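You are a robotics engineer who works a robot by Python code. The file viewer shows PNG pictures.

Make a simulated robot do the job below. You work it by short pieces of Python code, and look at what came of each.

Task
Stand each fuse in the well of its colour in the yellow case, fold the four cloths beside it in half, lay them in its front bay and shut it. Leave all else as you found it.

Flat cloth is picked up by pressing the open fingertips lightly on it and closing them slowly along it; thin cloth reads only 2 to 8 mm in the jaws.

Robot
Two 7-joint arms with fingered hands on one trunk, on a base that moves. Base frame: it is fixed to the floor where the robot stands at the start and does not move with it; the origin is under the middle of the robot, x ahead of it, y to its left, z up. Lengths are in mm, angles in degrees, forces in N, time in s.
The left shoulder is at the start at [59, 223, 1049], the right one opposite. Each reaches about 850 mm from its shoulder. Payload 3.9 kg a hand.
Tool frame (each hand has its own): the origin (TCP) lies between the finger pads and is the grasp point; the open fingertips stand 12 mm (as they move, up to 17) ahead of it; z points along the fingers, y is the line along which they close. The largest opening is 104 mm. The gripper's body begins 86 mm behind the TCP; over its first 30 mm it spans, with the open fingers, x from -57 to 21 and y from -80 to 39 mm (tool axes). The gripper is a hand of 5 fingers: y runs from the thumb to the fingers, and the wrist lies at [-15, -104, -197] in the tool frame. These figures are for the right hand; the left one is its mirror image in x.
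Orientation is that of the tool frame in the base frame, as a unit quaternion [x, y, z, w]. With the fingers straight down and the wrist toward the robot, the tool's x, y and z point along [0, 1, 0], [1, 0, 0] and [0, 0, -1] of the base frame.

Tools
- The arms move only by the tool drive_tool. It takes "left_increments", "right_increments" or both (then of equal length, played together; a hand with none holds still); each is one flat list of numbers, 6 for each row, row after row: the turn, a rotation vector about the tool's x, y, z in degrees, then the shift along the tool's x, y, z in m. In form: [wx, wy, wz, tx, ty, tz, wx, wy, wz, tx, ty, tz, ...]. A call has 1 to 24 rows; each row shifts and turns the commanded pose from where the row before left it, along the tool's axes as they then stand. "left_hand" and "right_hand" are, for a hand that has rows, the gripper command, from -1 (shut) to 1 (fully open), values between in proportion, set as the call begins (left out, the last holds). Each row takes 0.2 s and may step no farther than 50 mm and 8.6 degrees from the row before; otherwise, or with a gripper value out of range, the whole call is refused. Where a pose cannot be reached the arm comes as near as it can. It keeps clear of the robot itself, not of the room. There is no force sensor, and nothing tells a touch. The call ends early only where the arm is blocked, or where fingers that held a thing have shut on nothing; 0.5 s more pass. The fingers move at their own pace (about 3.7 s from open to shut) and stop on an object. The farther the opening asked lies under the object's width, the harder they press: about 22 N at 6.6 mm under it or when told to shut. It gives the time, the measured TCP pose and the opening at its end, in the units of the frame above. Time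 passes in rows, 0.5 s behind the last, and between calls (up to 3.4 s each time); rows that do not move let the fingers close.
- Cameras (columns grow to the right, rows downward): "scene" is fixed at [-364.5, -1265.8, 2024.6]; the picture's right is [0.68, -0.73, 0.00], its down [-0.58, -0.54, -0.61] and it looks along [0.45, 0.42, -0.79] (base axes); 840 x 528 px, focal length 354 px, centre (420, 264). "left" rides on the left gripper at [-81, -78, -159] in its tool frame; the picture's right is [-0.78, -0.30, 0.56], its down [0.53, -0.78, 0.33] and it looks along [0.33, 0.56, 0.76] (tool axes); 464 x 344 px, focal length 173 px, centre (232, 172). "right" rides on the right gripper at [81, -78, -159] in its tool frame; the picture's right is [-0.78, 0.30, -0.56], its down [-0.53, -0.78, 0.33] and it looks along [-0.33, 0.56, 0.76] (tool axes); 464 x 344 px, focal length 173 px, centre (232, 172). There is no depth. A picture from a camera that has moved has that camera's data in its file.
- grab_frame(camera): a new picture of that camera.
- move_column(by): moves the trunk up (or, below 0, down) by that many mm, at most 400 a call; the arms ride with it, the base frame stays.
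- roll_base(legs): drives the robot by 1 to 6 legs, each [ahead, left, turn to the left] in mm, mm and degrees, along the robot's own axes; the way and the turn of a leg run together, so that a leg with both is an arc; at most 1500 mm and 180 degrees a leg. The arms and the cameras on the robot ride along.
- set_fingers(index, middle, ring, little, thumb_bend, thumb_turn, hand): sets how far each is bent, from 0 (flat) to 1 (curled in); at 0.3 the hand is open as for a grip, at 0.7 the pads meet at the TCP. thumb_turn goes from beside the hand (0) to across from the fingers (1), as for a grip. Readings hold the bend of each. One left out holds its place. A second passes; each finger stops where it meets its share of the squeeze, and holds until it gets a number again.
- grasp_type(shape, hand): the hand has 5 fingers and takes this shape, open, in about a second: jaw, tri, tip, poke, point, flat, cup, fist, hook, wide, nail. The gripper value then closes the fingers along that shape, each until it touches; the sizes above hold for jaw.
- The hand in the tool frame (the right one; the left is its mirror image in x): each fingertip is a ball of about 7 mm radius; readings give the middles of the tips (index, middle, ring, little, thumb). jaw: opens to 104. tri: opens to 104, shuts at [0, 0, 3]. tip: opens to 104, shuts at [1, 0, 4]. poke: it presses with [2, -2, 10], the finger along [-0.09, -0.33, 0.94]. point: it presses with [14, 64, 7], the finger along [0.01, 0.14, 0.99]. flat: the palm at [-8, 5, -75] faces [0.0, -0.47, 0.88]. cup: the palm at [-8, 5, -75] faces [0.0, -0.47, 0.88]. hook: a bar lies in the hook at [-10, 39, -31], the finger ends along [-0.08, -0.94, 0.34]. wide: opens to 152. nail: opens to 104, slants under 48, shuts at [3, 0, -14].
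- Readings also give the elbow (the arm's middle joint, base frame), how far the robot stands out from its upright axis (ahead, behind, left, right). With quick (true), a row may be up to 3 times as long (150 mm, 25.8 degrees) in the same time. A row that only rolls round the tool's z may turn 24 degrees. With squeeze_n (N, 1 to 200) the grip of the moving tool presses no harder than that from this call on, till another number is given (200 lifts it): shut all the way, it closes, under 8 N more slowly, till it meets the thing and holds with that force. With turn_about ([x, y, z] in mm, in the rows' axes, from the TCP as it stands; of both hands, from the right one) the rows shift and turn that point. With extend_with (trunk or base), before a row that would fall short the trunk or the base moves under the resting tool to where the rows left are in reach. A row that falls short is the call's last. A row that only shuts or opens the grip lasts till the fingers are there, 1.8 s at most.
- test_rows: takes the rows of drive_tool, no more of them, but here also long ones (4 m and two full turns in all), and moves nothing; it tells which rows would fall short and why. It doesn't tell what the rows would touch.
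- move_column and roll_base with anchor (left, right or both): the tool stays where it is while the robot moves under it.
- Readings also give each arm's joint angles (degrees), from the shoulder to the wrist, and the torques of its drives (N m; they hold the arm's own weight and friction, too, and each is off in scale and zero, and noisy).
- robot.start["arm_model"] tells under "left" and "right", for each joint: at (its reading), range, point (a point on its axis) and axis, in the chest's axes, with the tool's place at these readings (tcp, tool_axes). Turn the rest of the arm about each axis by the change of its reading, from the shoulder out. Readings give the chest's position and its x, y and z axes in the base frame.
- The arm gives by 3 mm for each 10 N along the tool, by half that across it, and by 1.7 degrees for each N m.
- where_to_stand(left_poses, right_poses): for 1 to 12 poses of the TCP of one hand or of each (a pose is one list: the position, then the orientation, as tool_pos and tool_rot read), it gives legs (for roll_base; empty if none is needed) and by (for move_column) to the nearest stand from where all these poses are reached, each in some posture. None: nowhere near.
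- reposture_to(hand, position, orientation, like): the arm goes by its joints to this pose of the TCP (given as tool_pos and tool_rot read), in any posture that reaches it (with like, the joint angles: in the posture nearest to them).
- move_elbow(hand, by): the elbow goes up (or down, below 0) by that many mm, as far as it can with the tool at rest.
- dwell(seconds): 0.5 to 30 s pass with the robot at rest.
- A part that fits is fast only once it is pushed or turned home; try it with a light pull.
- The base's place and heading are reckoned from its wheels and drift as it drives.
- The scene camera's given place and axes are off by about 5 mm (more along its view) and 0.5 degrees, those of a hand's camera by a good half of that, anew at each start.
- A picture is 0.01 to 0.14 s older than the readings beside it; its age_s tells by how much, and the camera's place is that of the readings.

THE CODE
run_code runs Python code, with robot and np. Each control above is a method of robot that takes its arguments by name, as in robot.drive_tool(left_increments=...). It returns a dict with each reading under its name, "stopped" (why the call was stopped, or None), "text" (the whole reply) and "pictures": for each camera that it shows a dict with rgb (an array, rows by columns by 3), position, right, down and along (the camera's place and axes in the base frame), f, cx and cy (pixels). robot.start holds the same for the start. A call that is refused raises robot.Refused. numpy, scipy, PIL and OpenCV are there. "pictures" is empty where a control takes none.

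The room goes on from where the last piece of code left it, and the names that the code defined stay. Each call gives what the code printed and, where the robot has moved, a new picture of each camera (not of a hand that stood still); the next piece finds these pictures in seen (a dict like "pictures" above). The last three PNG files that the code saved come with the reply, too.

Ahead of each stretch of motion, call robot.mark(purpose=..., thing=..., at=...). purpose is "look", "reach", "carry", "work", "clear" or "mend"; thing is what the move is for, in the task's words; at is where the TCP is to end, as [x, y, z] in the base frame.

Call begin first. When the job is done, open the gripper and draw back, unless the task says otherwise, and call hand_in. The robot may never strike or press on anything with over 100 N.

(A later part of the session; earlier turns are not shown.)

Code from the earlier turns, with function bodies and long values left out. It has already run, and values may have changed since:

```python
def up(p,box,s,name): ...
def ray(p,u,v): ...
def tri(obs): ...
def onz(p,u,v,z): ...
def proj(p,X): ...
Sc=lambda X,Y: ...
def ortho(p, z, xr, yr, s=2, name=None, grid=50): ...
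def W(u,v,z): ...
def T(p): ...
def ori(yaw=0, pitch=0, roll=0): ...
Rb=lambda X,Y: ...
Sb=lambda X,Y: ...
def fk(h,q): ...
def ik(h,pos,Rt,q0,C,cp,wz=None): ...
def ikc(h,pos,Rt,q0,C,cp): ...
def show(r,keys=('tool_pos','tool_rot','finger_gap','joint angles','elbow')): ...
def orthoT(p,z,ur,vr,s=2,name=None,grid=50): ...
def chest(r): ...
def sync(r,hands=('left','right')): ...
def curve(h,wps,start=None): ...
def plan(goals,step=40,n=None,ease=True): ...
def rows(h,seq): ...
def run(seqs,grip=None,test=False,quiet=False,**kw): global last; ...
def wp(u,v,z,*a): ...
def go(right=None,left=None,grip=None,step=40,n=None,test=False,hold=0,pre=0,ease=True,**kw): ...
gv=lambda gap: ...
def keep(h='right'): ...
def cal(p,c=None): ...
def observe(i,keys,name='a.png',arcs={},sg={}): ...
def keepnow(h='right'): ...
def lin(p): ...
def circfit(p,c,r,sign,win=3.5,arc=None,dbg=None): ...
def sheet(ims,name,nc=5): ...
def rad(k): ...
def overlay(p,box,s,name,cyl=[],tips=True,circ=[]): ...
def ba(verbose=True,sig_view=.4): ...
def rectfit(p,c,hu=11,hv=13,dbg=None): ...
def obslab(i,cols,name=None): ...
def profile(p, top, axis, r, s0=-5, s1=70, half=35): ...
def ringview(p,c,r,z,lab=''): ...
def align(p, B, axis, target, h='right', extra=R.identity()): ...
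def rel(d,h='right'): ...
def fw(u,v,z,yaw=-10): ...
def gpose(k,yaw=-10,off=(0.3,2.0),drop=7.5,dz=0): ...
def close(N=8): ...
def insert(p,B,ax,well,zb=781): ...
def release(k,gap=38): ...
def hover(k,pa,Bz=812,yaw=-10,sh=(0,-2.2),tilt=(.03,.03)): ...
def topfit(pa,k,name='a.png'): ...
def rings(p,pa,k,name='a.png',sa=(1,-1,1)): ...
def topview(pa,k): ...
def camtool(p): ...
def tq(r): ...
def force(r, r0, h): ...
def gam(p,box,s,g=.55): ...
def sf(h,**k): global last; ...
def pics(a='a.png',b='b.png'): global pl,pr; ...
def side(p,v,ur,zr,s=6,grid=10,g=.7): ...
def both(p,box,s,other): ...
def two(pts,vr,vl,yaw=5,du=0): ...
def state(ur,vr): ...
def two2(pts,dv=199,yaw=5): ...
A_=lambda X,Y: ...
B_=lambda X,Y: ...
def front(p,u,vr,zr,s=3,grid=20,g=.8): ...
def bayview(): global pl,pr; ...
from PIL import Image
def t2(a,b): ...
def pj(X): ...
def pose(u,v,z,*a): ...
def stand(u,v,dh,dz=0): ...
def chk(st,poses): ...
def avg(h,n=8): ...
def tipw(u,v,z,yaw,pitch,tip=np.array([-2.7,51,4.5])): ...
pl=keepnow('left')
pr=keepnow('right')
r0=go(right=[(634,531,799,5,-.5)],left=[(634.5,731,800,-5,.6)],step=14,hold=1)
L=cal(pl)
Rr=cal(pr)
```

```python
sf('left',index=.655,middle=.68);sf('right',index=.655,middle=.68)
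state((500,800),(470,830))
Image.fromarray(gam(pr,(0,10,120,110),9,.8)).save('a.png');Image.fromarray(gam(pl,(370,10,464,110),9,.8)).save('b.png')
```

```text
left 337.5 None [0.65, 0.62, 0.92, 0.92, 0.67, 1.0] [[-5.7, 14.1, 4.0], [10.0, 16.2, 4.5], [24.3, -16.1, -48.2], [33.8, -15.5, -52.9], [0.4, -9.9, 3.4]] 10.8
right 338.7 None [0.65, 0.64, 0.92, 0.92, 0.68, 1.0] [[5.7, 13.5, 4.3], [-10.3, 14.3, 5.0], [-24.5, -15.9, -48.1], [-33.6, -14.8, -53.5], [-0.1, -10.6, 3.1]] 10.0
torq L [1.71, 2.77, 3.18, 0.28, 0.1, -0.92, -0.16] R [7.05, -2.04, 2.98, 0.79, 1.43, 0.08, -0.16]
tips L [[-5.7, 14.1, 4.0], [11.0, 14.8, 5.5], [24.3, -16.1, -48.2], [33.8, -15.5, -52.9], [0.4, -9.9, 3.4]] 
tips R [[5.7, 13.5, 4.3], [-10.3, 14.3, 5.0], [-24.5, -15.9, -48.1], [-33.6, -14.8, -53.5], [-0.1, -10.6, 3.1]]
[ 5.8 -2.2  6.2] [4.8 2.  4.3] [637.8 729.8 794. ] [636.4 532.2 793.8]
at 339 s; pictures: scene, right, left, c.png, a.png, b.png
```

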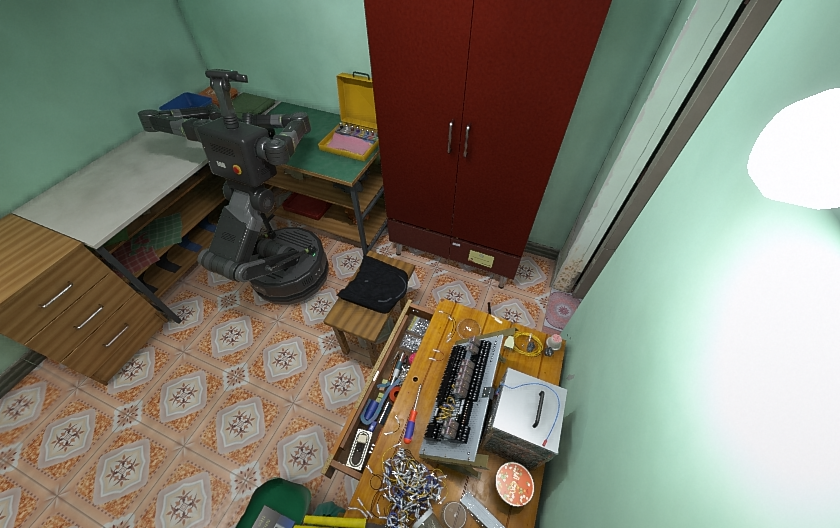

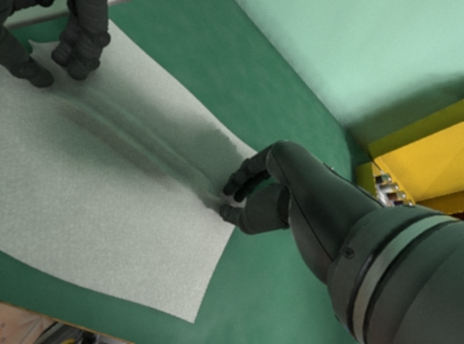

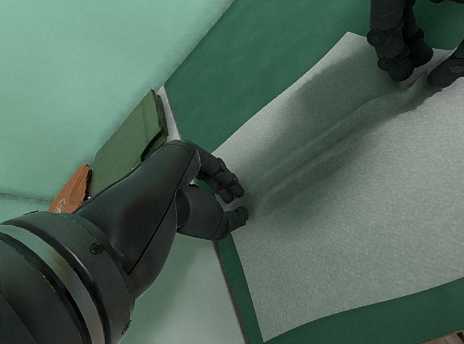

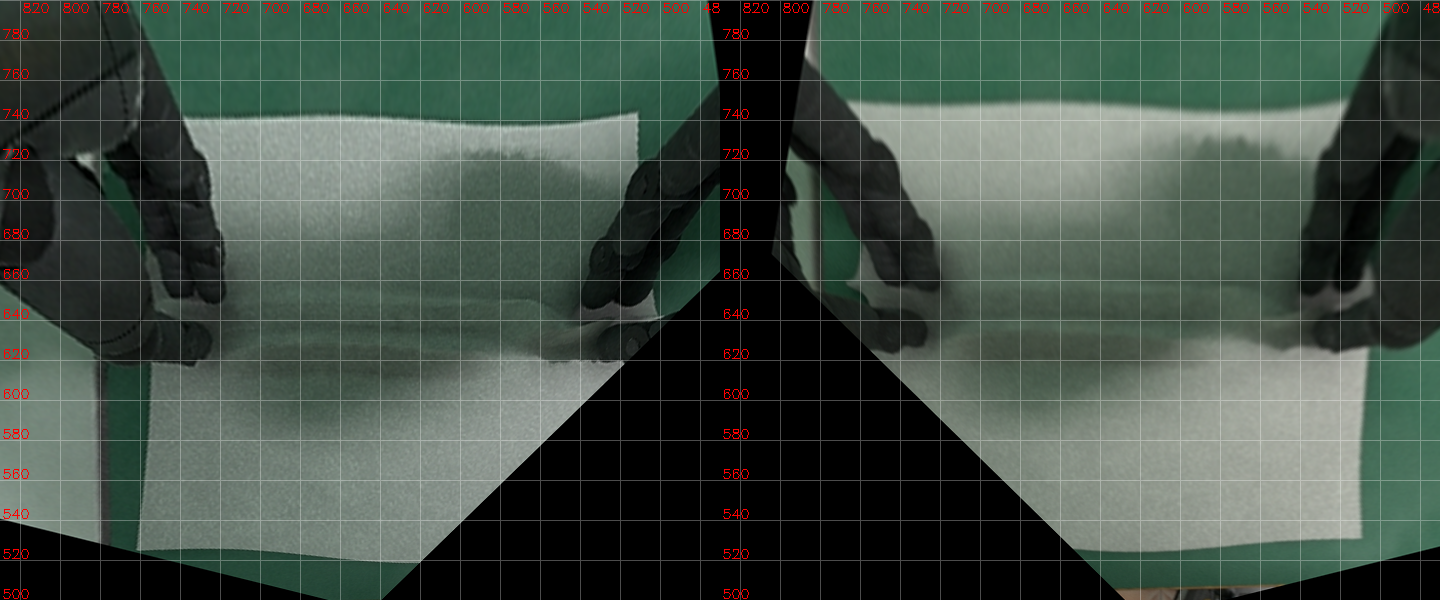

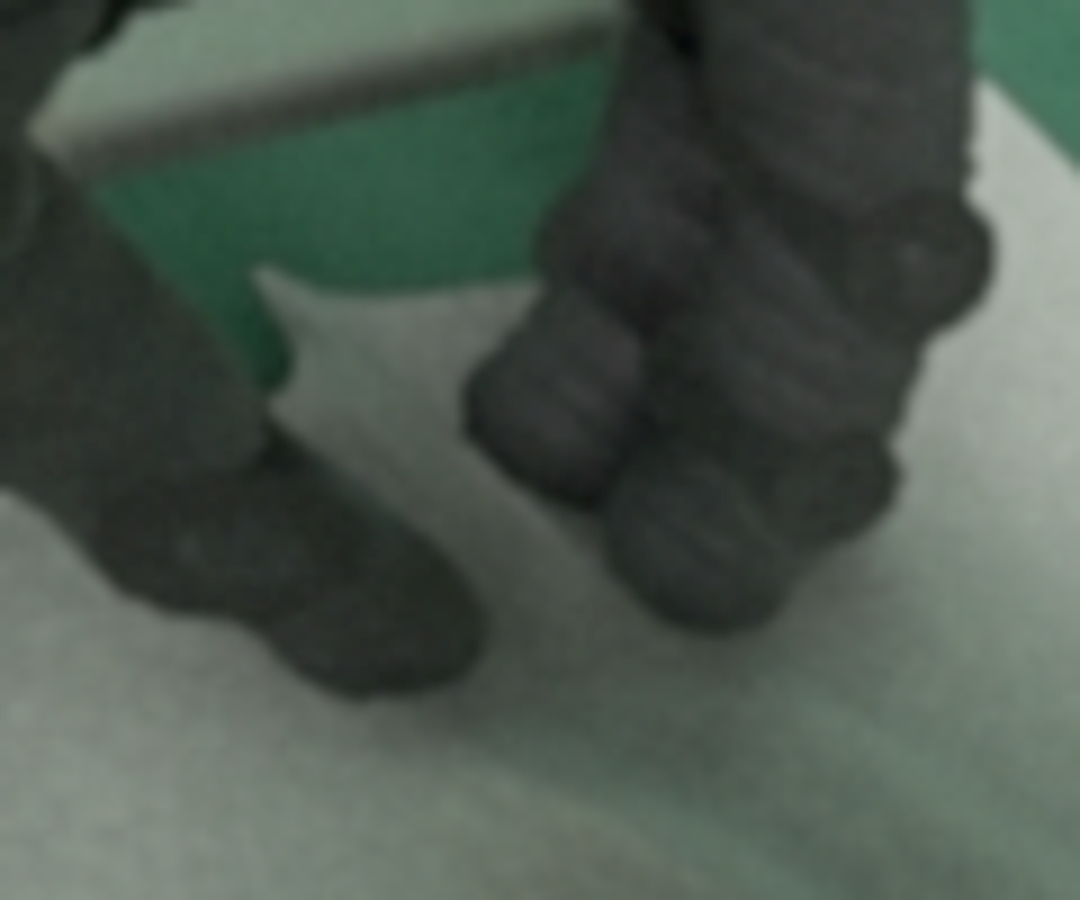

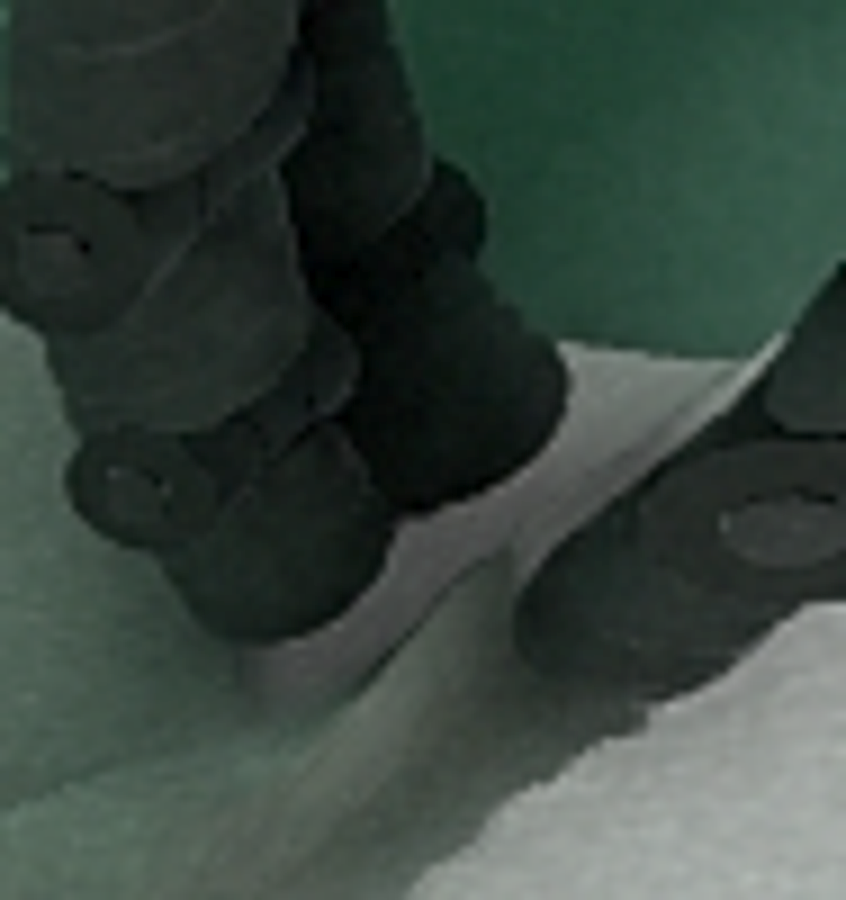

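```python
r=go(right=[(636.5,531,793.2,5,-.5)],left=[(637,731,794,-5,.6)],n=1,hold=0);last=r
sf('left',index=.73,middle=.73,thumb_bend=.72);sf('right',index=.73,middle=.73,thumb_bend=.72)
state((500,800),(470,830))
Image.fromarray(gam(pr,(0,10,120,110),9,.8)).save('a.png');Image.fromarray(gam(pl,(370,10,464,110),9,.8)).save('b.png')
```

```text
left t 339.3 T [638.5 730.7 794.1] err [ 1.5 -0.3  0.1] 0.57 gap 10.7 q [ 90. 101. -93. 130.  63. -46.  35.] elb [ 264.  884. 1049.]
right t 339.3 T [636.7 532.3 793.3] err [0.2 1.3 0.1] 0.12 gap 10.0 q [  93.  -15.  -94.   94. -132.   97.  -78.] elb [ 614.  214. 1005.]
left 340.6 None [0.72, 0.72, 0.92, 0.92, 0.7, 1.0] [[-6.1, 2.4, 0.6], [10.8, 2.5, 0.1], [24.3, -16.1, -48.2], [33.8, -15.5, -52.9], [0.4, -10.0, 3.5]] 0.0
right 342.1 None [0.71, 0.72, 0.92, 0.92, 0.7, 1.0] [[6.3, 5.5, 2.0], [-10.1, 3.0, 0.4], [-24.5, -15.9, -48.1], [-33.6, -14.8, -53.5], [-0.1, -9.0, 2.7]] 0.4
torq L [3.49, 0.78, 4.74, 0.26, -0.29, 0.49, -0.07] R [9.41, -0.49, 3.92, -0.69, -0.53, 0.14, -0.18]
tips L [[-6.1, 2.4, 0.6], [9.6, 0.1, -1.9], [24.3, -16.1, -48.2], [33.8, -15.5, -52.9], [0.9, -9.9, 3.3]] 
tips R [[6.3, 5.5, 2.0], [-10.1, 3.0, 0.4], [-24.5, -15.9, -48.1], [-33.6, -14.8, -53.5], [-0.1, -9.0, 2.7]]
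[-1.3  0.1  6.2] [-1.   0.1  1.6] [637.4 731.5 795.8] [636.2 531.8 793.2]
at 342 s; pictures: scene, right, left, c.png, a.png, b.png
```

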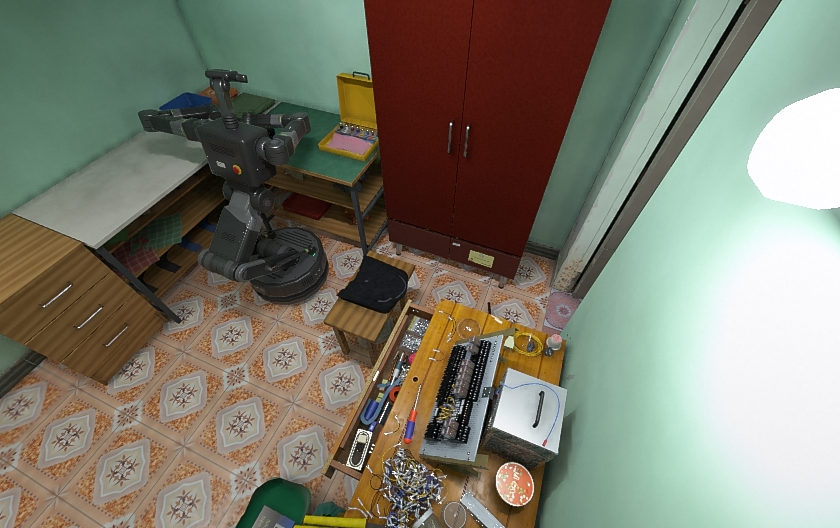

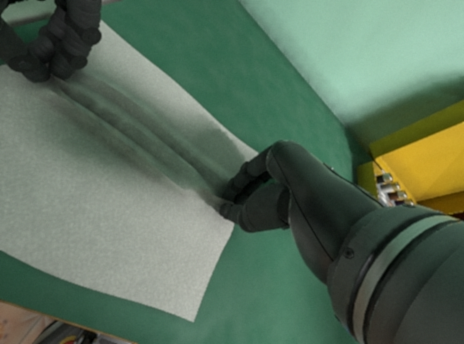

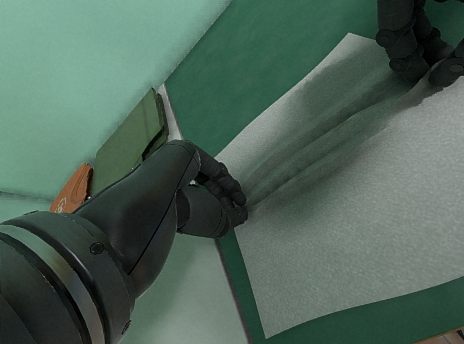

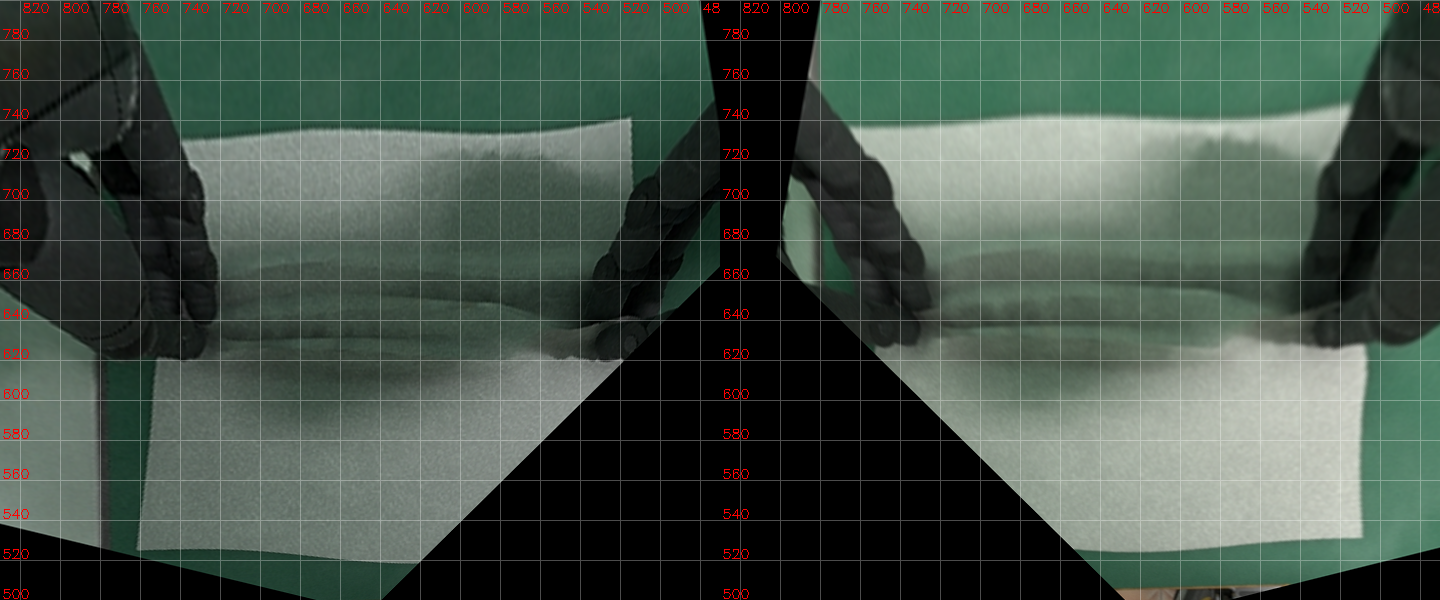

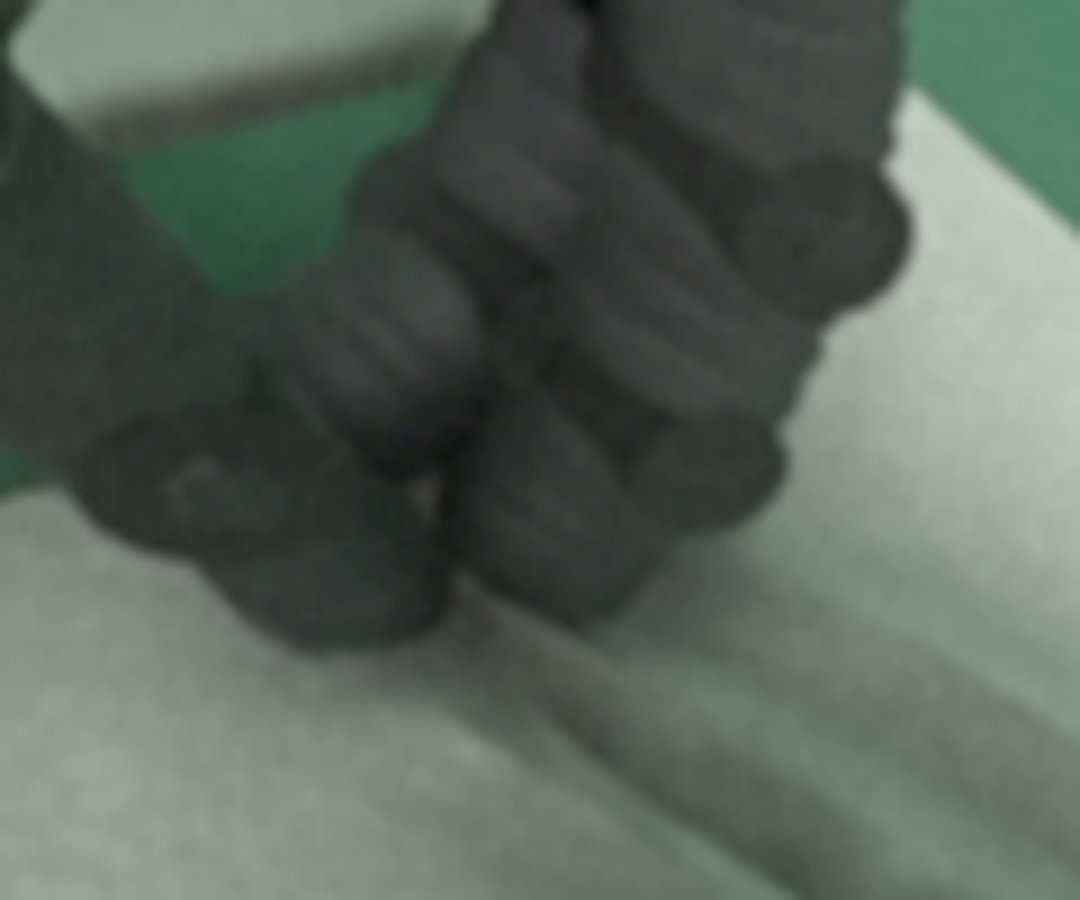

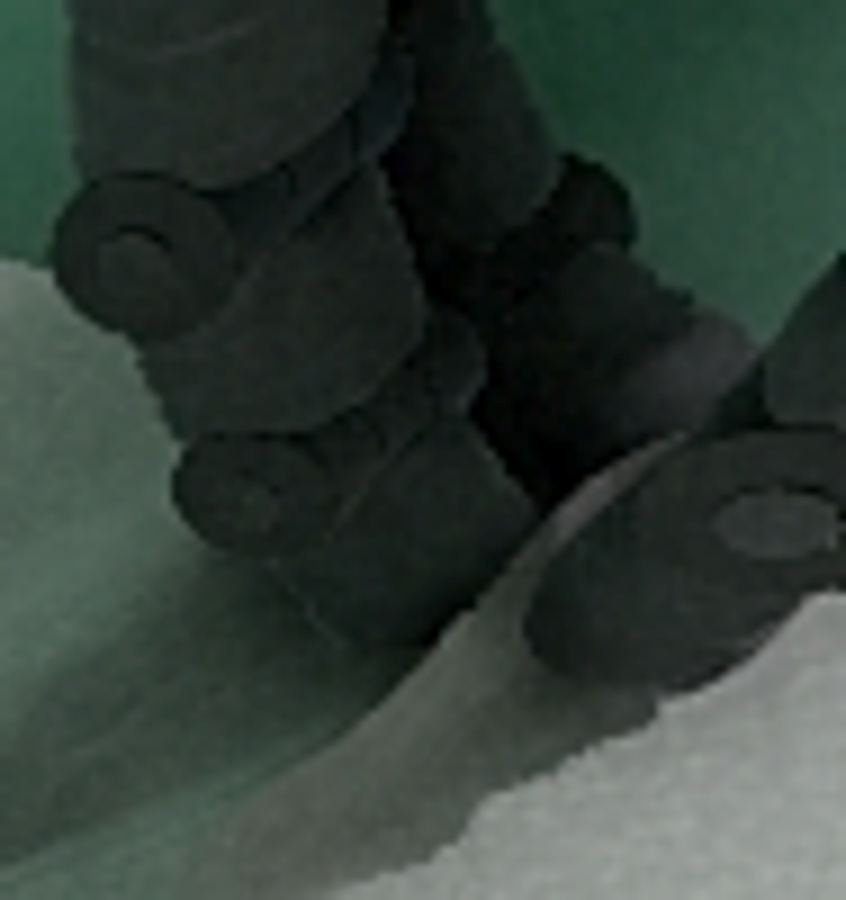

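```python
robot.mark(purpose='carry',thing='white cloth',at=list(W(637,533,815)))
r=go(right=[(637,533,812,5,-.5)],left=[(637,729,813,-5,.6)],n=3,hold=0);last=r
state((500,800),(470,830))
```

```text
left t 343.4 T [637.8 729.2 812.3] err [ 0.8  0.2 -0.7] 0.14 gap 0.0 q [ 92. 101. -90. 131.  66. -50.  34.] elb [ 263.  884. 1050.]
right t 343.4 T [637.  533.4 810.6] err [-0.   0.4 -1.4] 0.18 gap 0.3 q [  95.  -15.  -92.   94. -131.   98.  -78.] elb [ 614.  215. 1015.]
torq L [5.03, 0.64, 6.77, 0.41, -0.32, 0.81, -0.02] R [10.02, -1.51, 4.31, -0.26, -0.78, 0.11, 0.01]
tips L [[-6.1, 2.4, 0.6], [9.6, 0.1, -1.9], [24.3, -16.1, -48.2], [33.8, -15.5, -52.9], [0.9, -9.9, 3.3]] 
tips R [[4.8, 5.7, 2.9], [-10.1, 3.0, 0.4], [-24.5, -15.9, -48.1], [-33.6, -14.8, -53.5], [-0.6, -8.7, 4.8]]
[-1.7  0.3  1.4] [ 0.  -0.7 -0.2] [637.8 729.2 812.3] [637.  533.4 810.6]
at 343 s; pictures: scene, right, left, a.png, b.png, c.png
```

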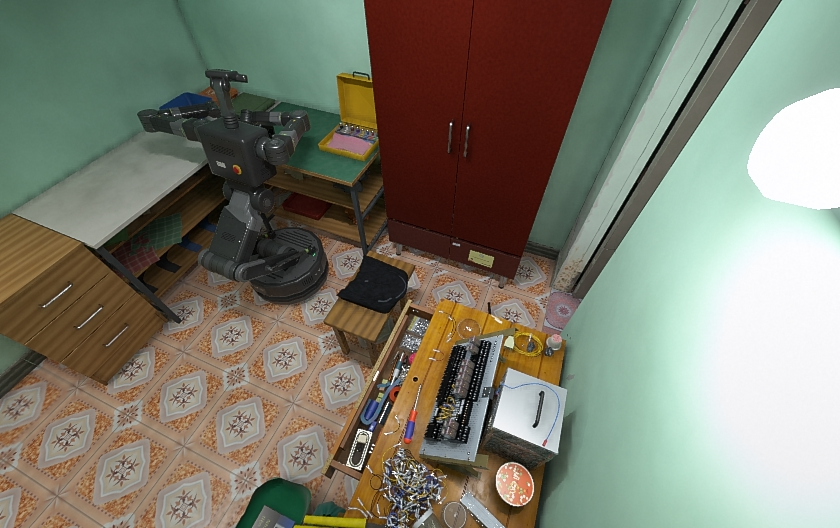

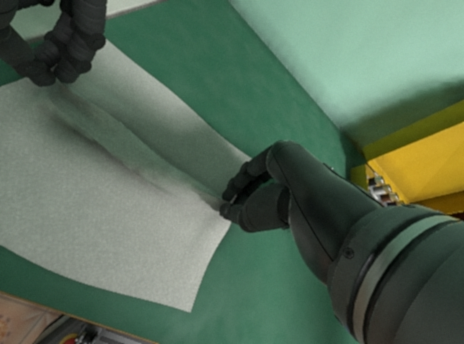

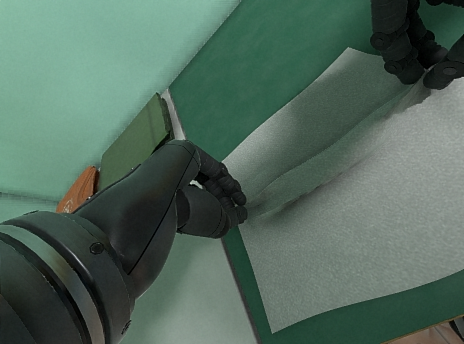

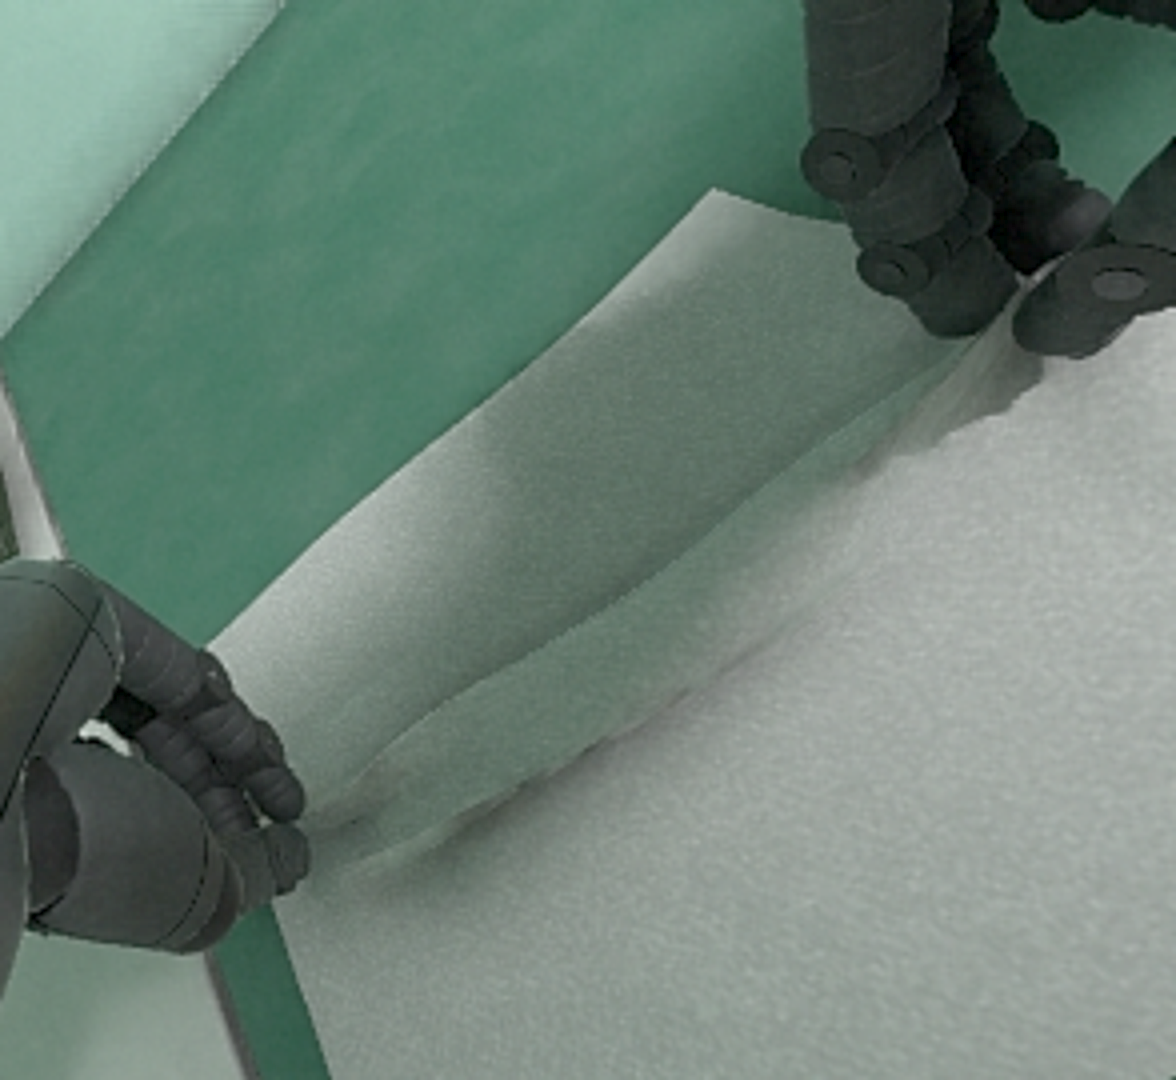

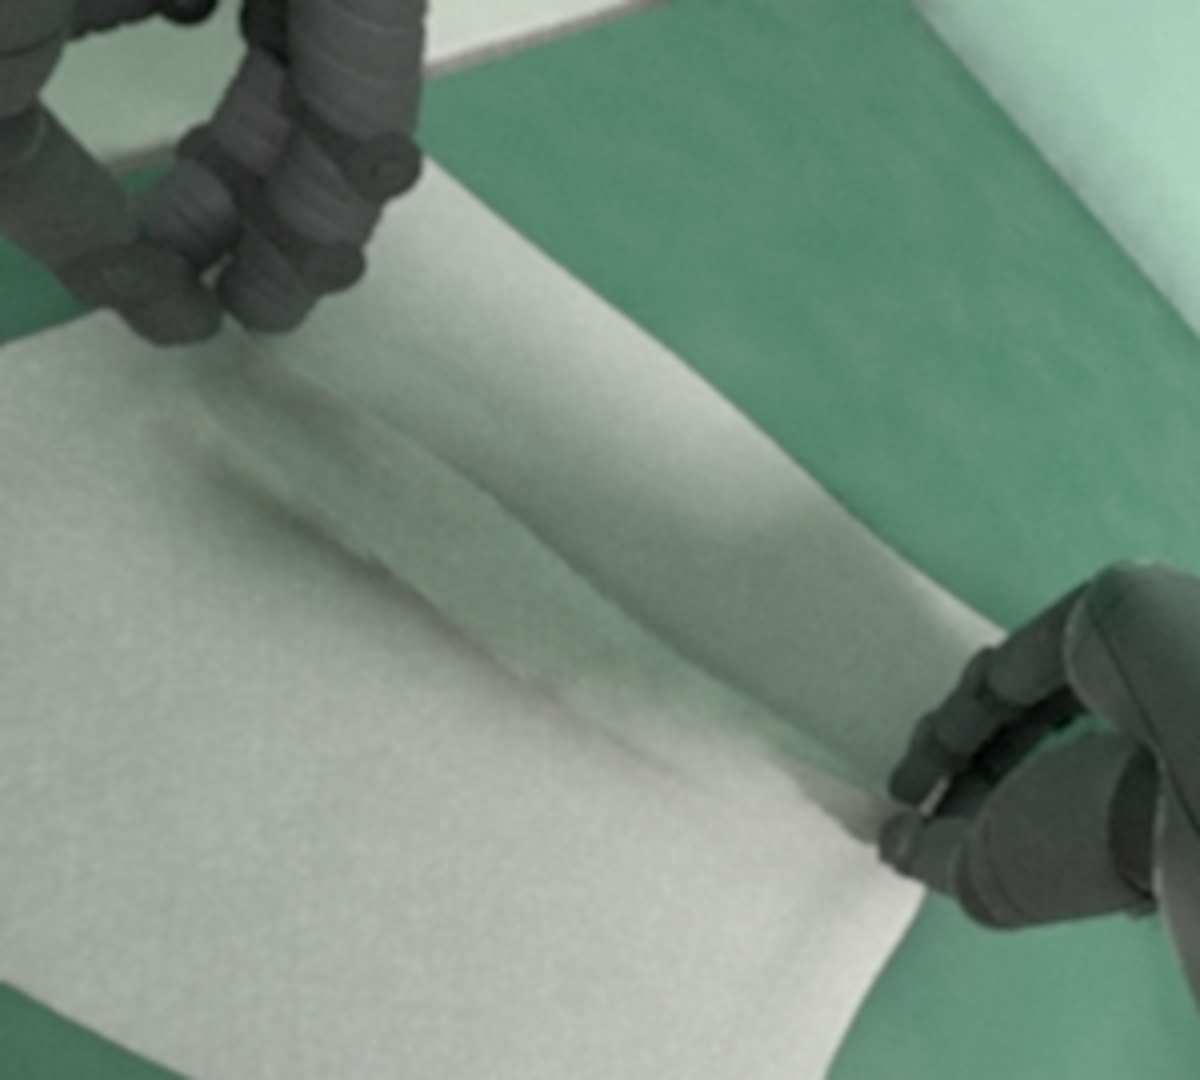

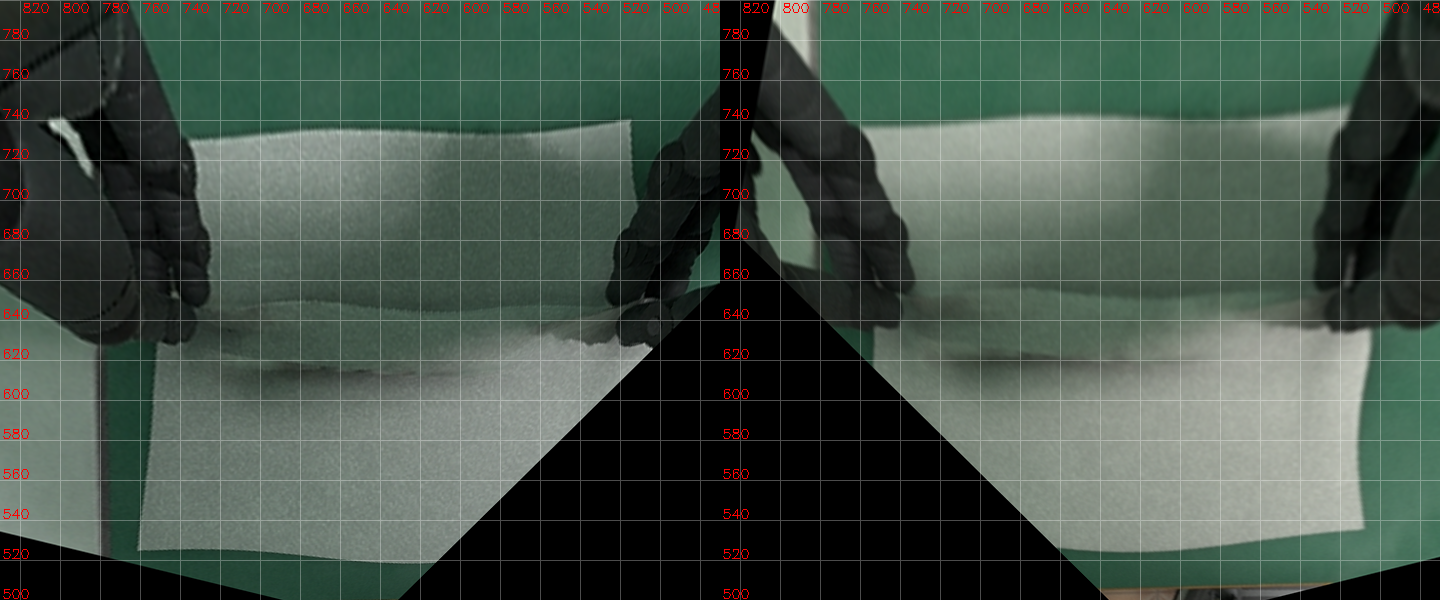

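```python
pa=avg('right');pb=avg('left')
Image.fromarray(gam(pa,(0,20,130,140),8,.6)).save('a.png');Image.fromarray(gam(pb,(190,160,310,270),9,.6)).save('b.png')
L=cal(pl);Rr=cal(pr)
for v in (700,715,729):
    print(v,[(z,(proj(Rr,W(640,v,z-4))*8-[0,160]).round(0).tolist()) for z in (780,790,800,810)])
    print(v,[(z,((proj(L,W(636,v,z))-[190,160])*9).round(0).tolist()) for z in (780,790,800,810)])
```

```text
700 [(780, [700.0, 766.0]), (790, [693.0, 718.0]), (800, [685.0, 665.0]), (810, [676.0, 607.0])]
700 [(780, [702.0, 339.0]), (790, [671.0, 321.0]), (800, [637.0, 301.0]), (810, [600.0, 280.0])]
715 [(780, [579.0, 680.0]), (790, [566.0, 627.0]), (800, [551.0, 568.0]), (810, [536.0, 503.0])]
715 [(780, [613.0, 401.0]), (790, [579.0, 385.0]), (800, [542.0, 369.0]), (810, [502.0, 351.0])]
729 [(780, [460.0, 596.0]), (790, [441.0, 538.0]), (800, [420.0, 473.0]), (810, [397.0, 401.0])]
729 [(780, [533.0, 456.0]), (790, [496.0, 443.0]), (800, [457.0, 429.0]), (810, [415.0, 414.0])]
at 343 s; pictures: a.png, b.png
```

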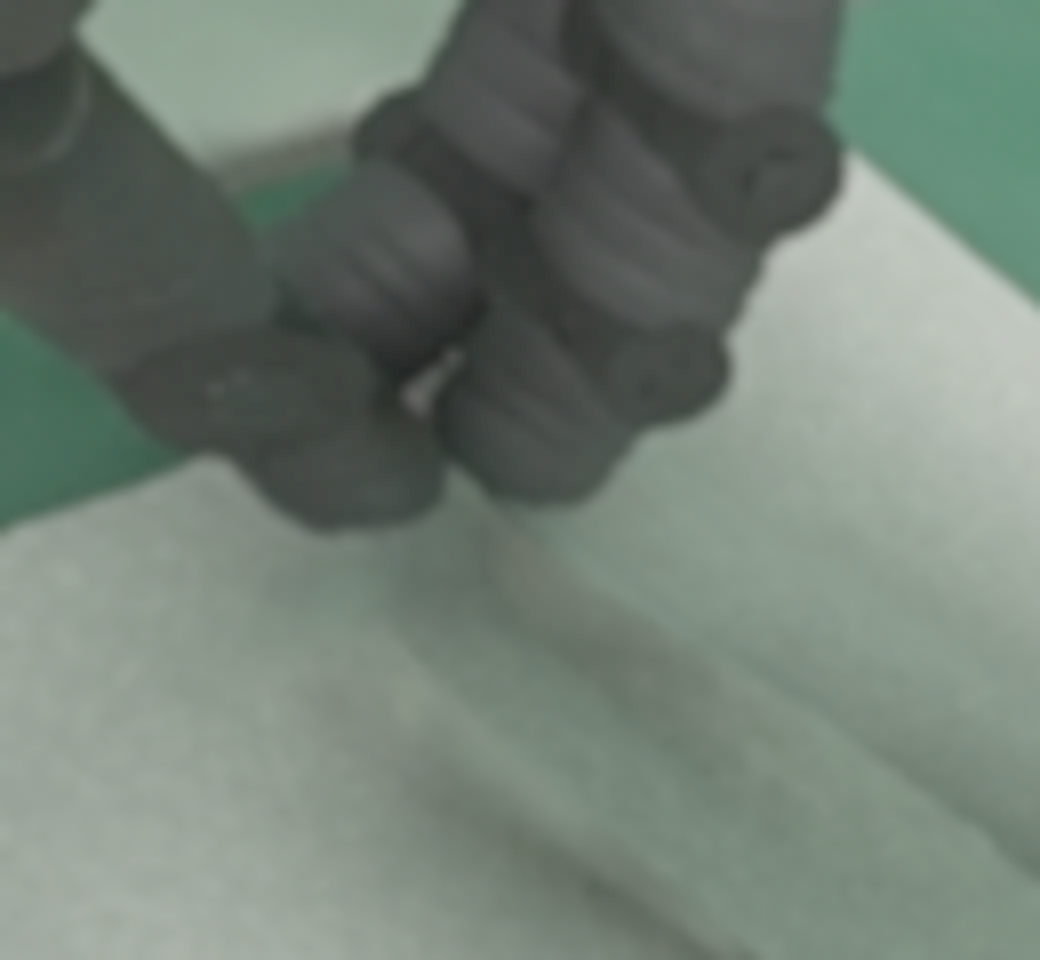

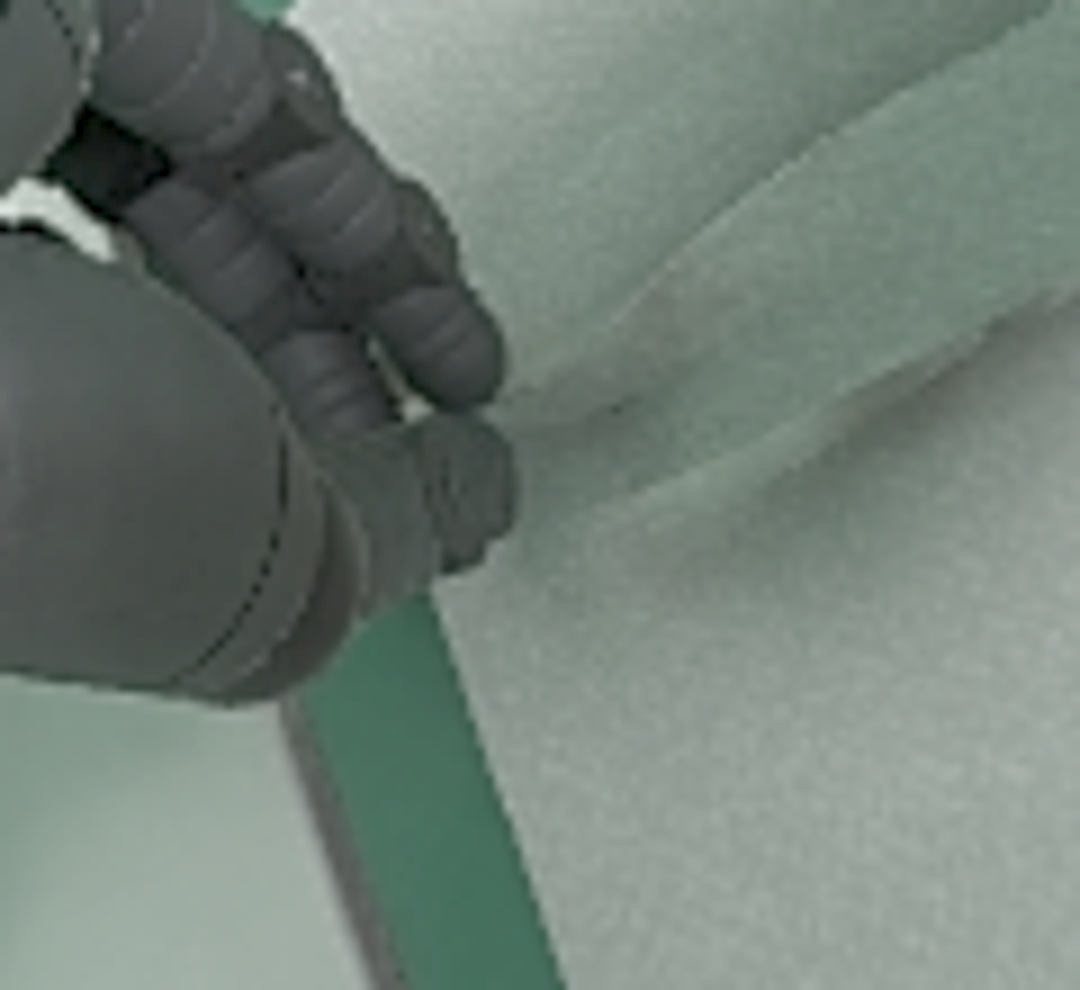

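```python
robot.mark(purpose='mend',thing='white cloth',at=list(W(638,729,795)))
sf('left',index=.55,middle=.55,thumb_bend=.56)
pa=avg('right');pb=avg('left')
Image.fromarray(gam(pa,(0,20,130,140),8,.6)).save('a.png');Image.fromarray(gam(pb,(190,160,310,270),9,.6)).save('b.png')
Image.fromarray(side(pa,752,(600,700),(765,830),10,10)).save('c.png')
```

```text
left 344.6 None [0.55, 0.55, 0.92, 0.92, 0.57, 1.0] [[-6.6, 25.8, 3.4], [10.0, 25.1, 4.7], [24.3, -16.1, -48.2], [33.8, -15.5, -52.9], [-0.5, -26.1, 3.1]] 37.4
at 345 s; pictures: scene, left, a.png, b.png, c.png
```

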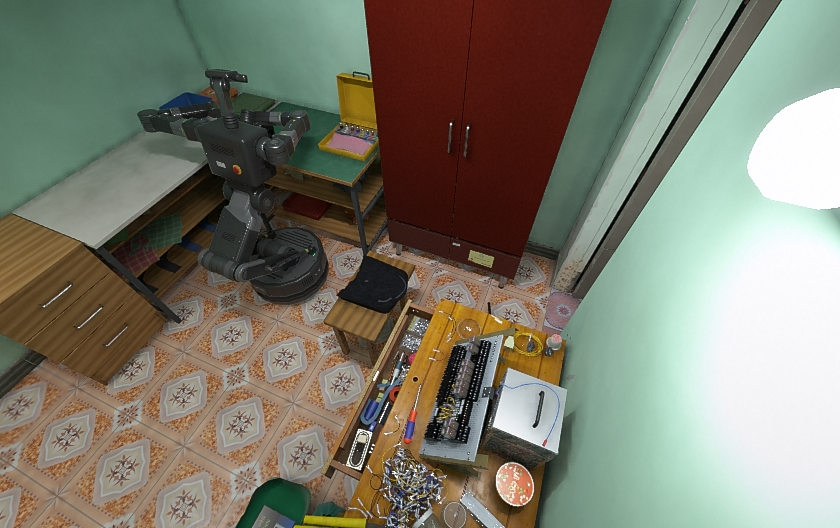

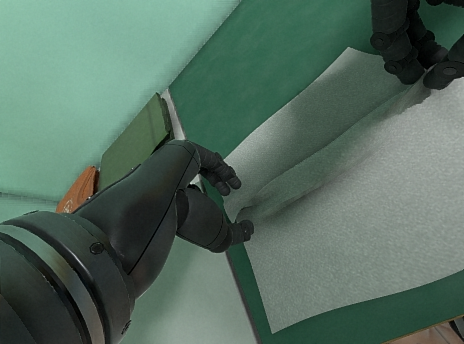

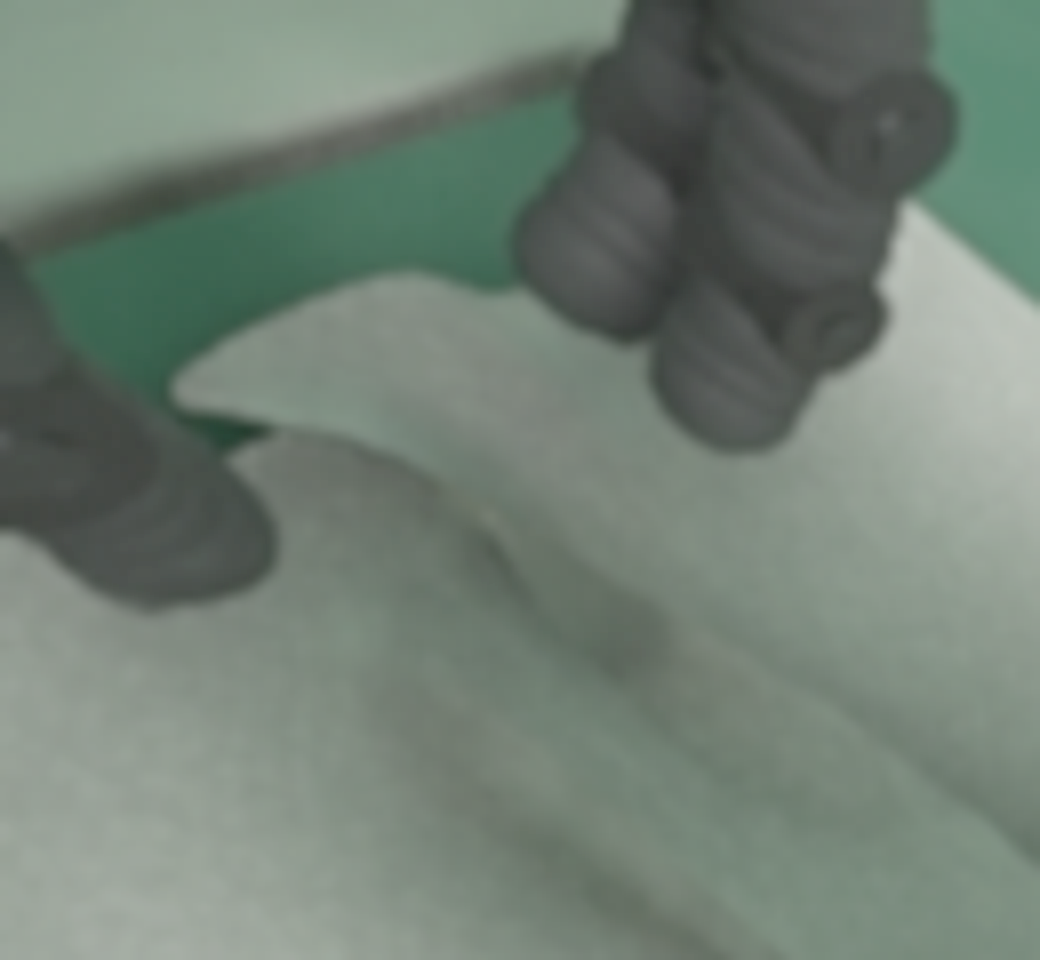

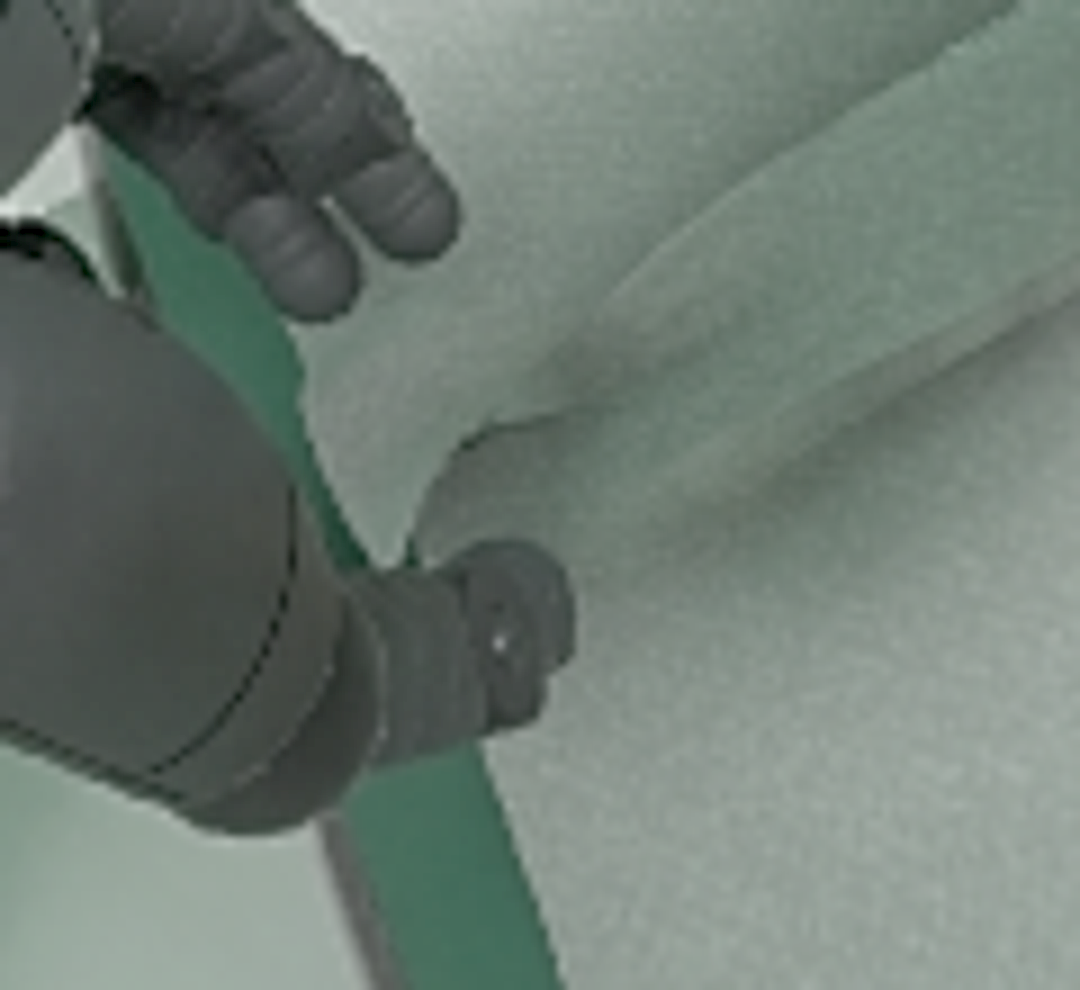

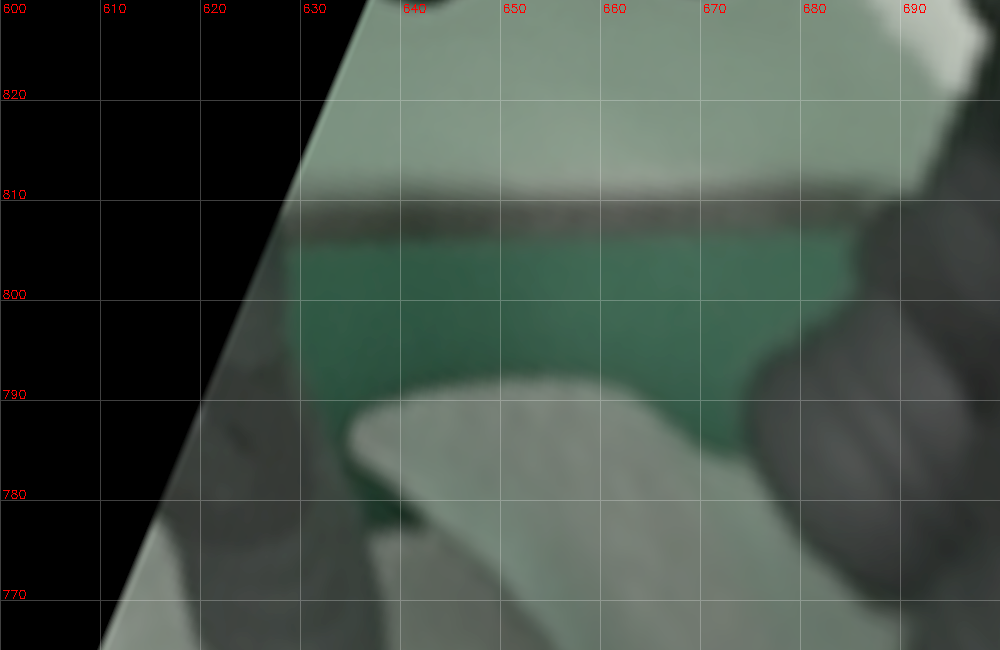

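```python
sf('left',index=.63,middle=.63,thumb_bend=.385)
r=go(left=[(655,731,806,-5,.6),(659,731,792,-5,.6)],step=10,hold=0);last=r
print(force(r,r0,'left'))
sf('left',index=.28,middle=.28)
state((500,800),(470,830))
```

```text
left 345.5 None [0.62, 0.63, 0.92, 0.92, 0.41, 0.99] [[-6.0, 16.9, 4.2], [12.0, 16.5, 4.2], [24.3, -16.1, -48.2], [33.8, -15.5, -52.9], [-0.1, -50.3, 3.5]] 51.3
left t 346.8 T [660.5 731.  792.8] err [ 1.5 -0.   0.8] 0.14 gap 50.9 q [ 89.  97. -91. 126.  62. -47.  36.] elb [ 288.  886. 1046.]
[ 1.7 -0.8  2.3]
left 348.1 None [0.38, 0.47, 0.92, 0.92, 0.39, 0.99] [[-6.1, 49.3, 3.1], [10.1, 36.1, 5.4], [24.3, -16.1, -48.2], [33.8, -15.5, -52.9], [-0.1, -50.3, 3.5]] 83.8
torq L [4.95, 1.08, 5.75, 0.24, -0.44, 0.87, 0.03] R [10.21, -0.62, 4.44, -0.24, -0.8, 0.1, -0.05]
tips L [[-6.1, 49.3, 3.1], [10.1, 36.1, 5.4], [24.3, -16.1, -48.2], [33.8, -15.5, -52.9], [-0.1, -50.3, 3.5]] 
tips R [[4.8, 5.7, 2.9], [-10.1, 3.0, 0.4], [-24.5, -15.9, -48.1], [-33.6, -14.8, -53.5], [-0.6, -8.7, 4.8]]
[-1.2 -0.3  2.5] [-0.4  0.6 -0.9] [658.8 731.7 793.2] [636.7 533.3 811. ]
at 349 s; pictures: scene, left, a.png, b.png, c.png
```

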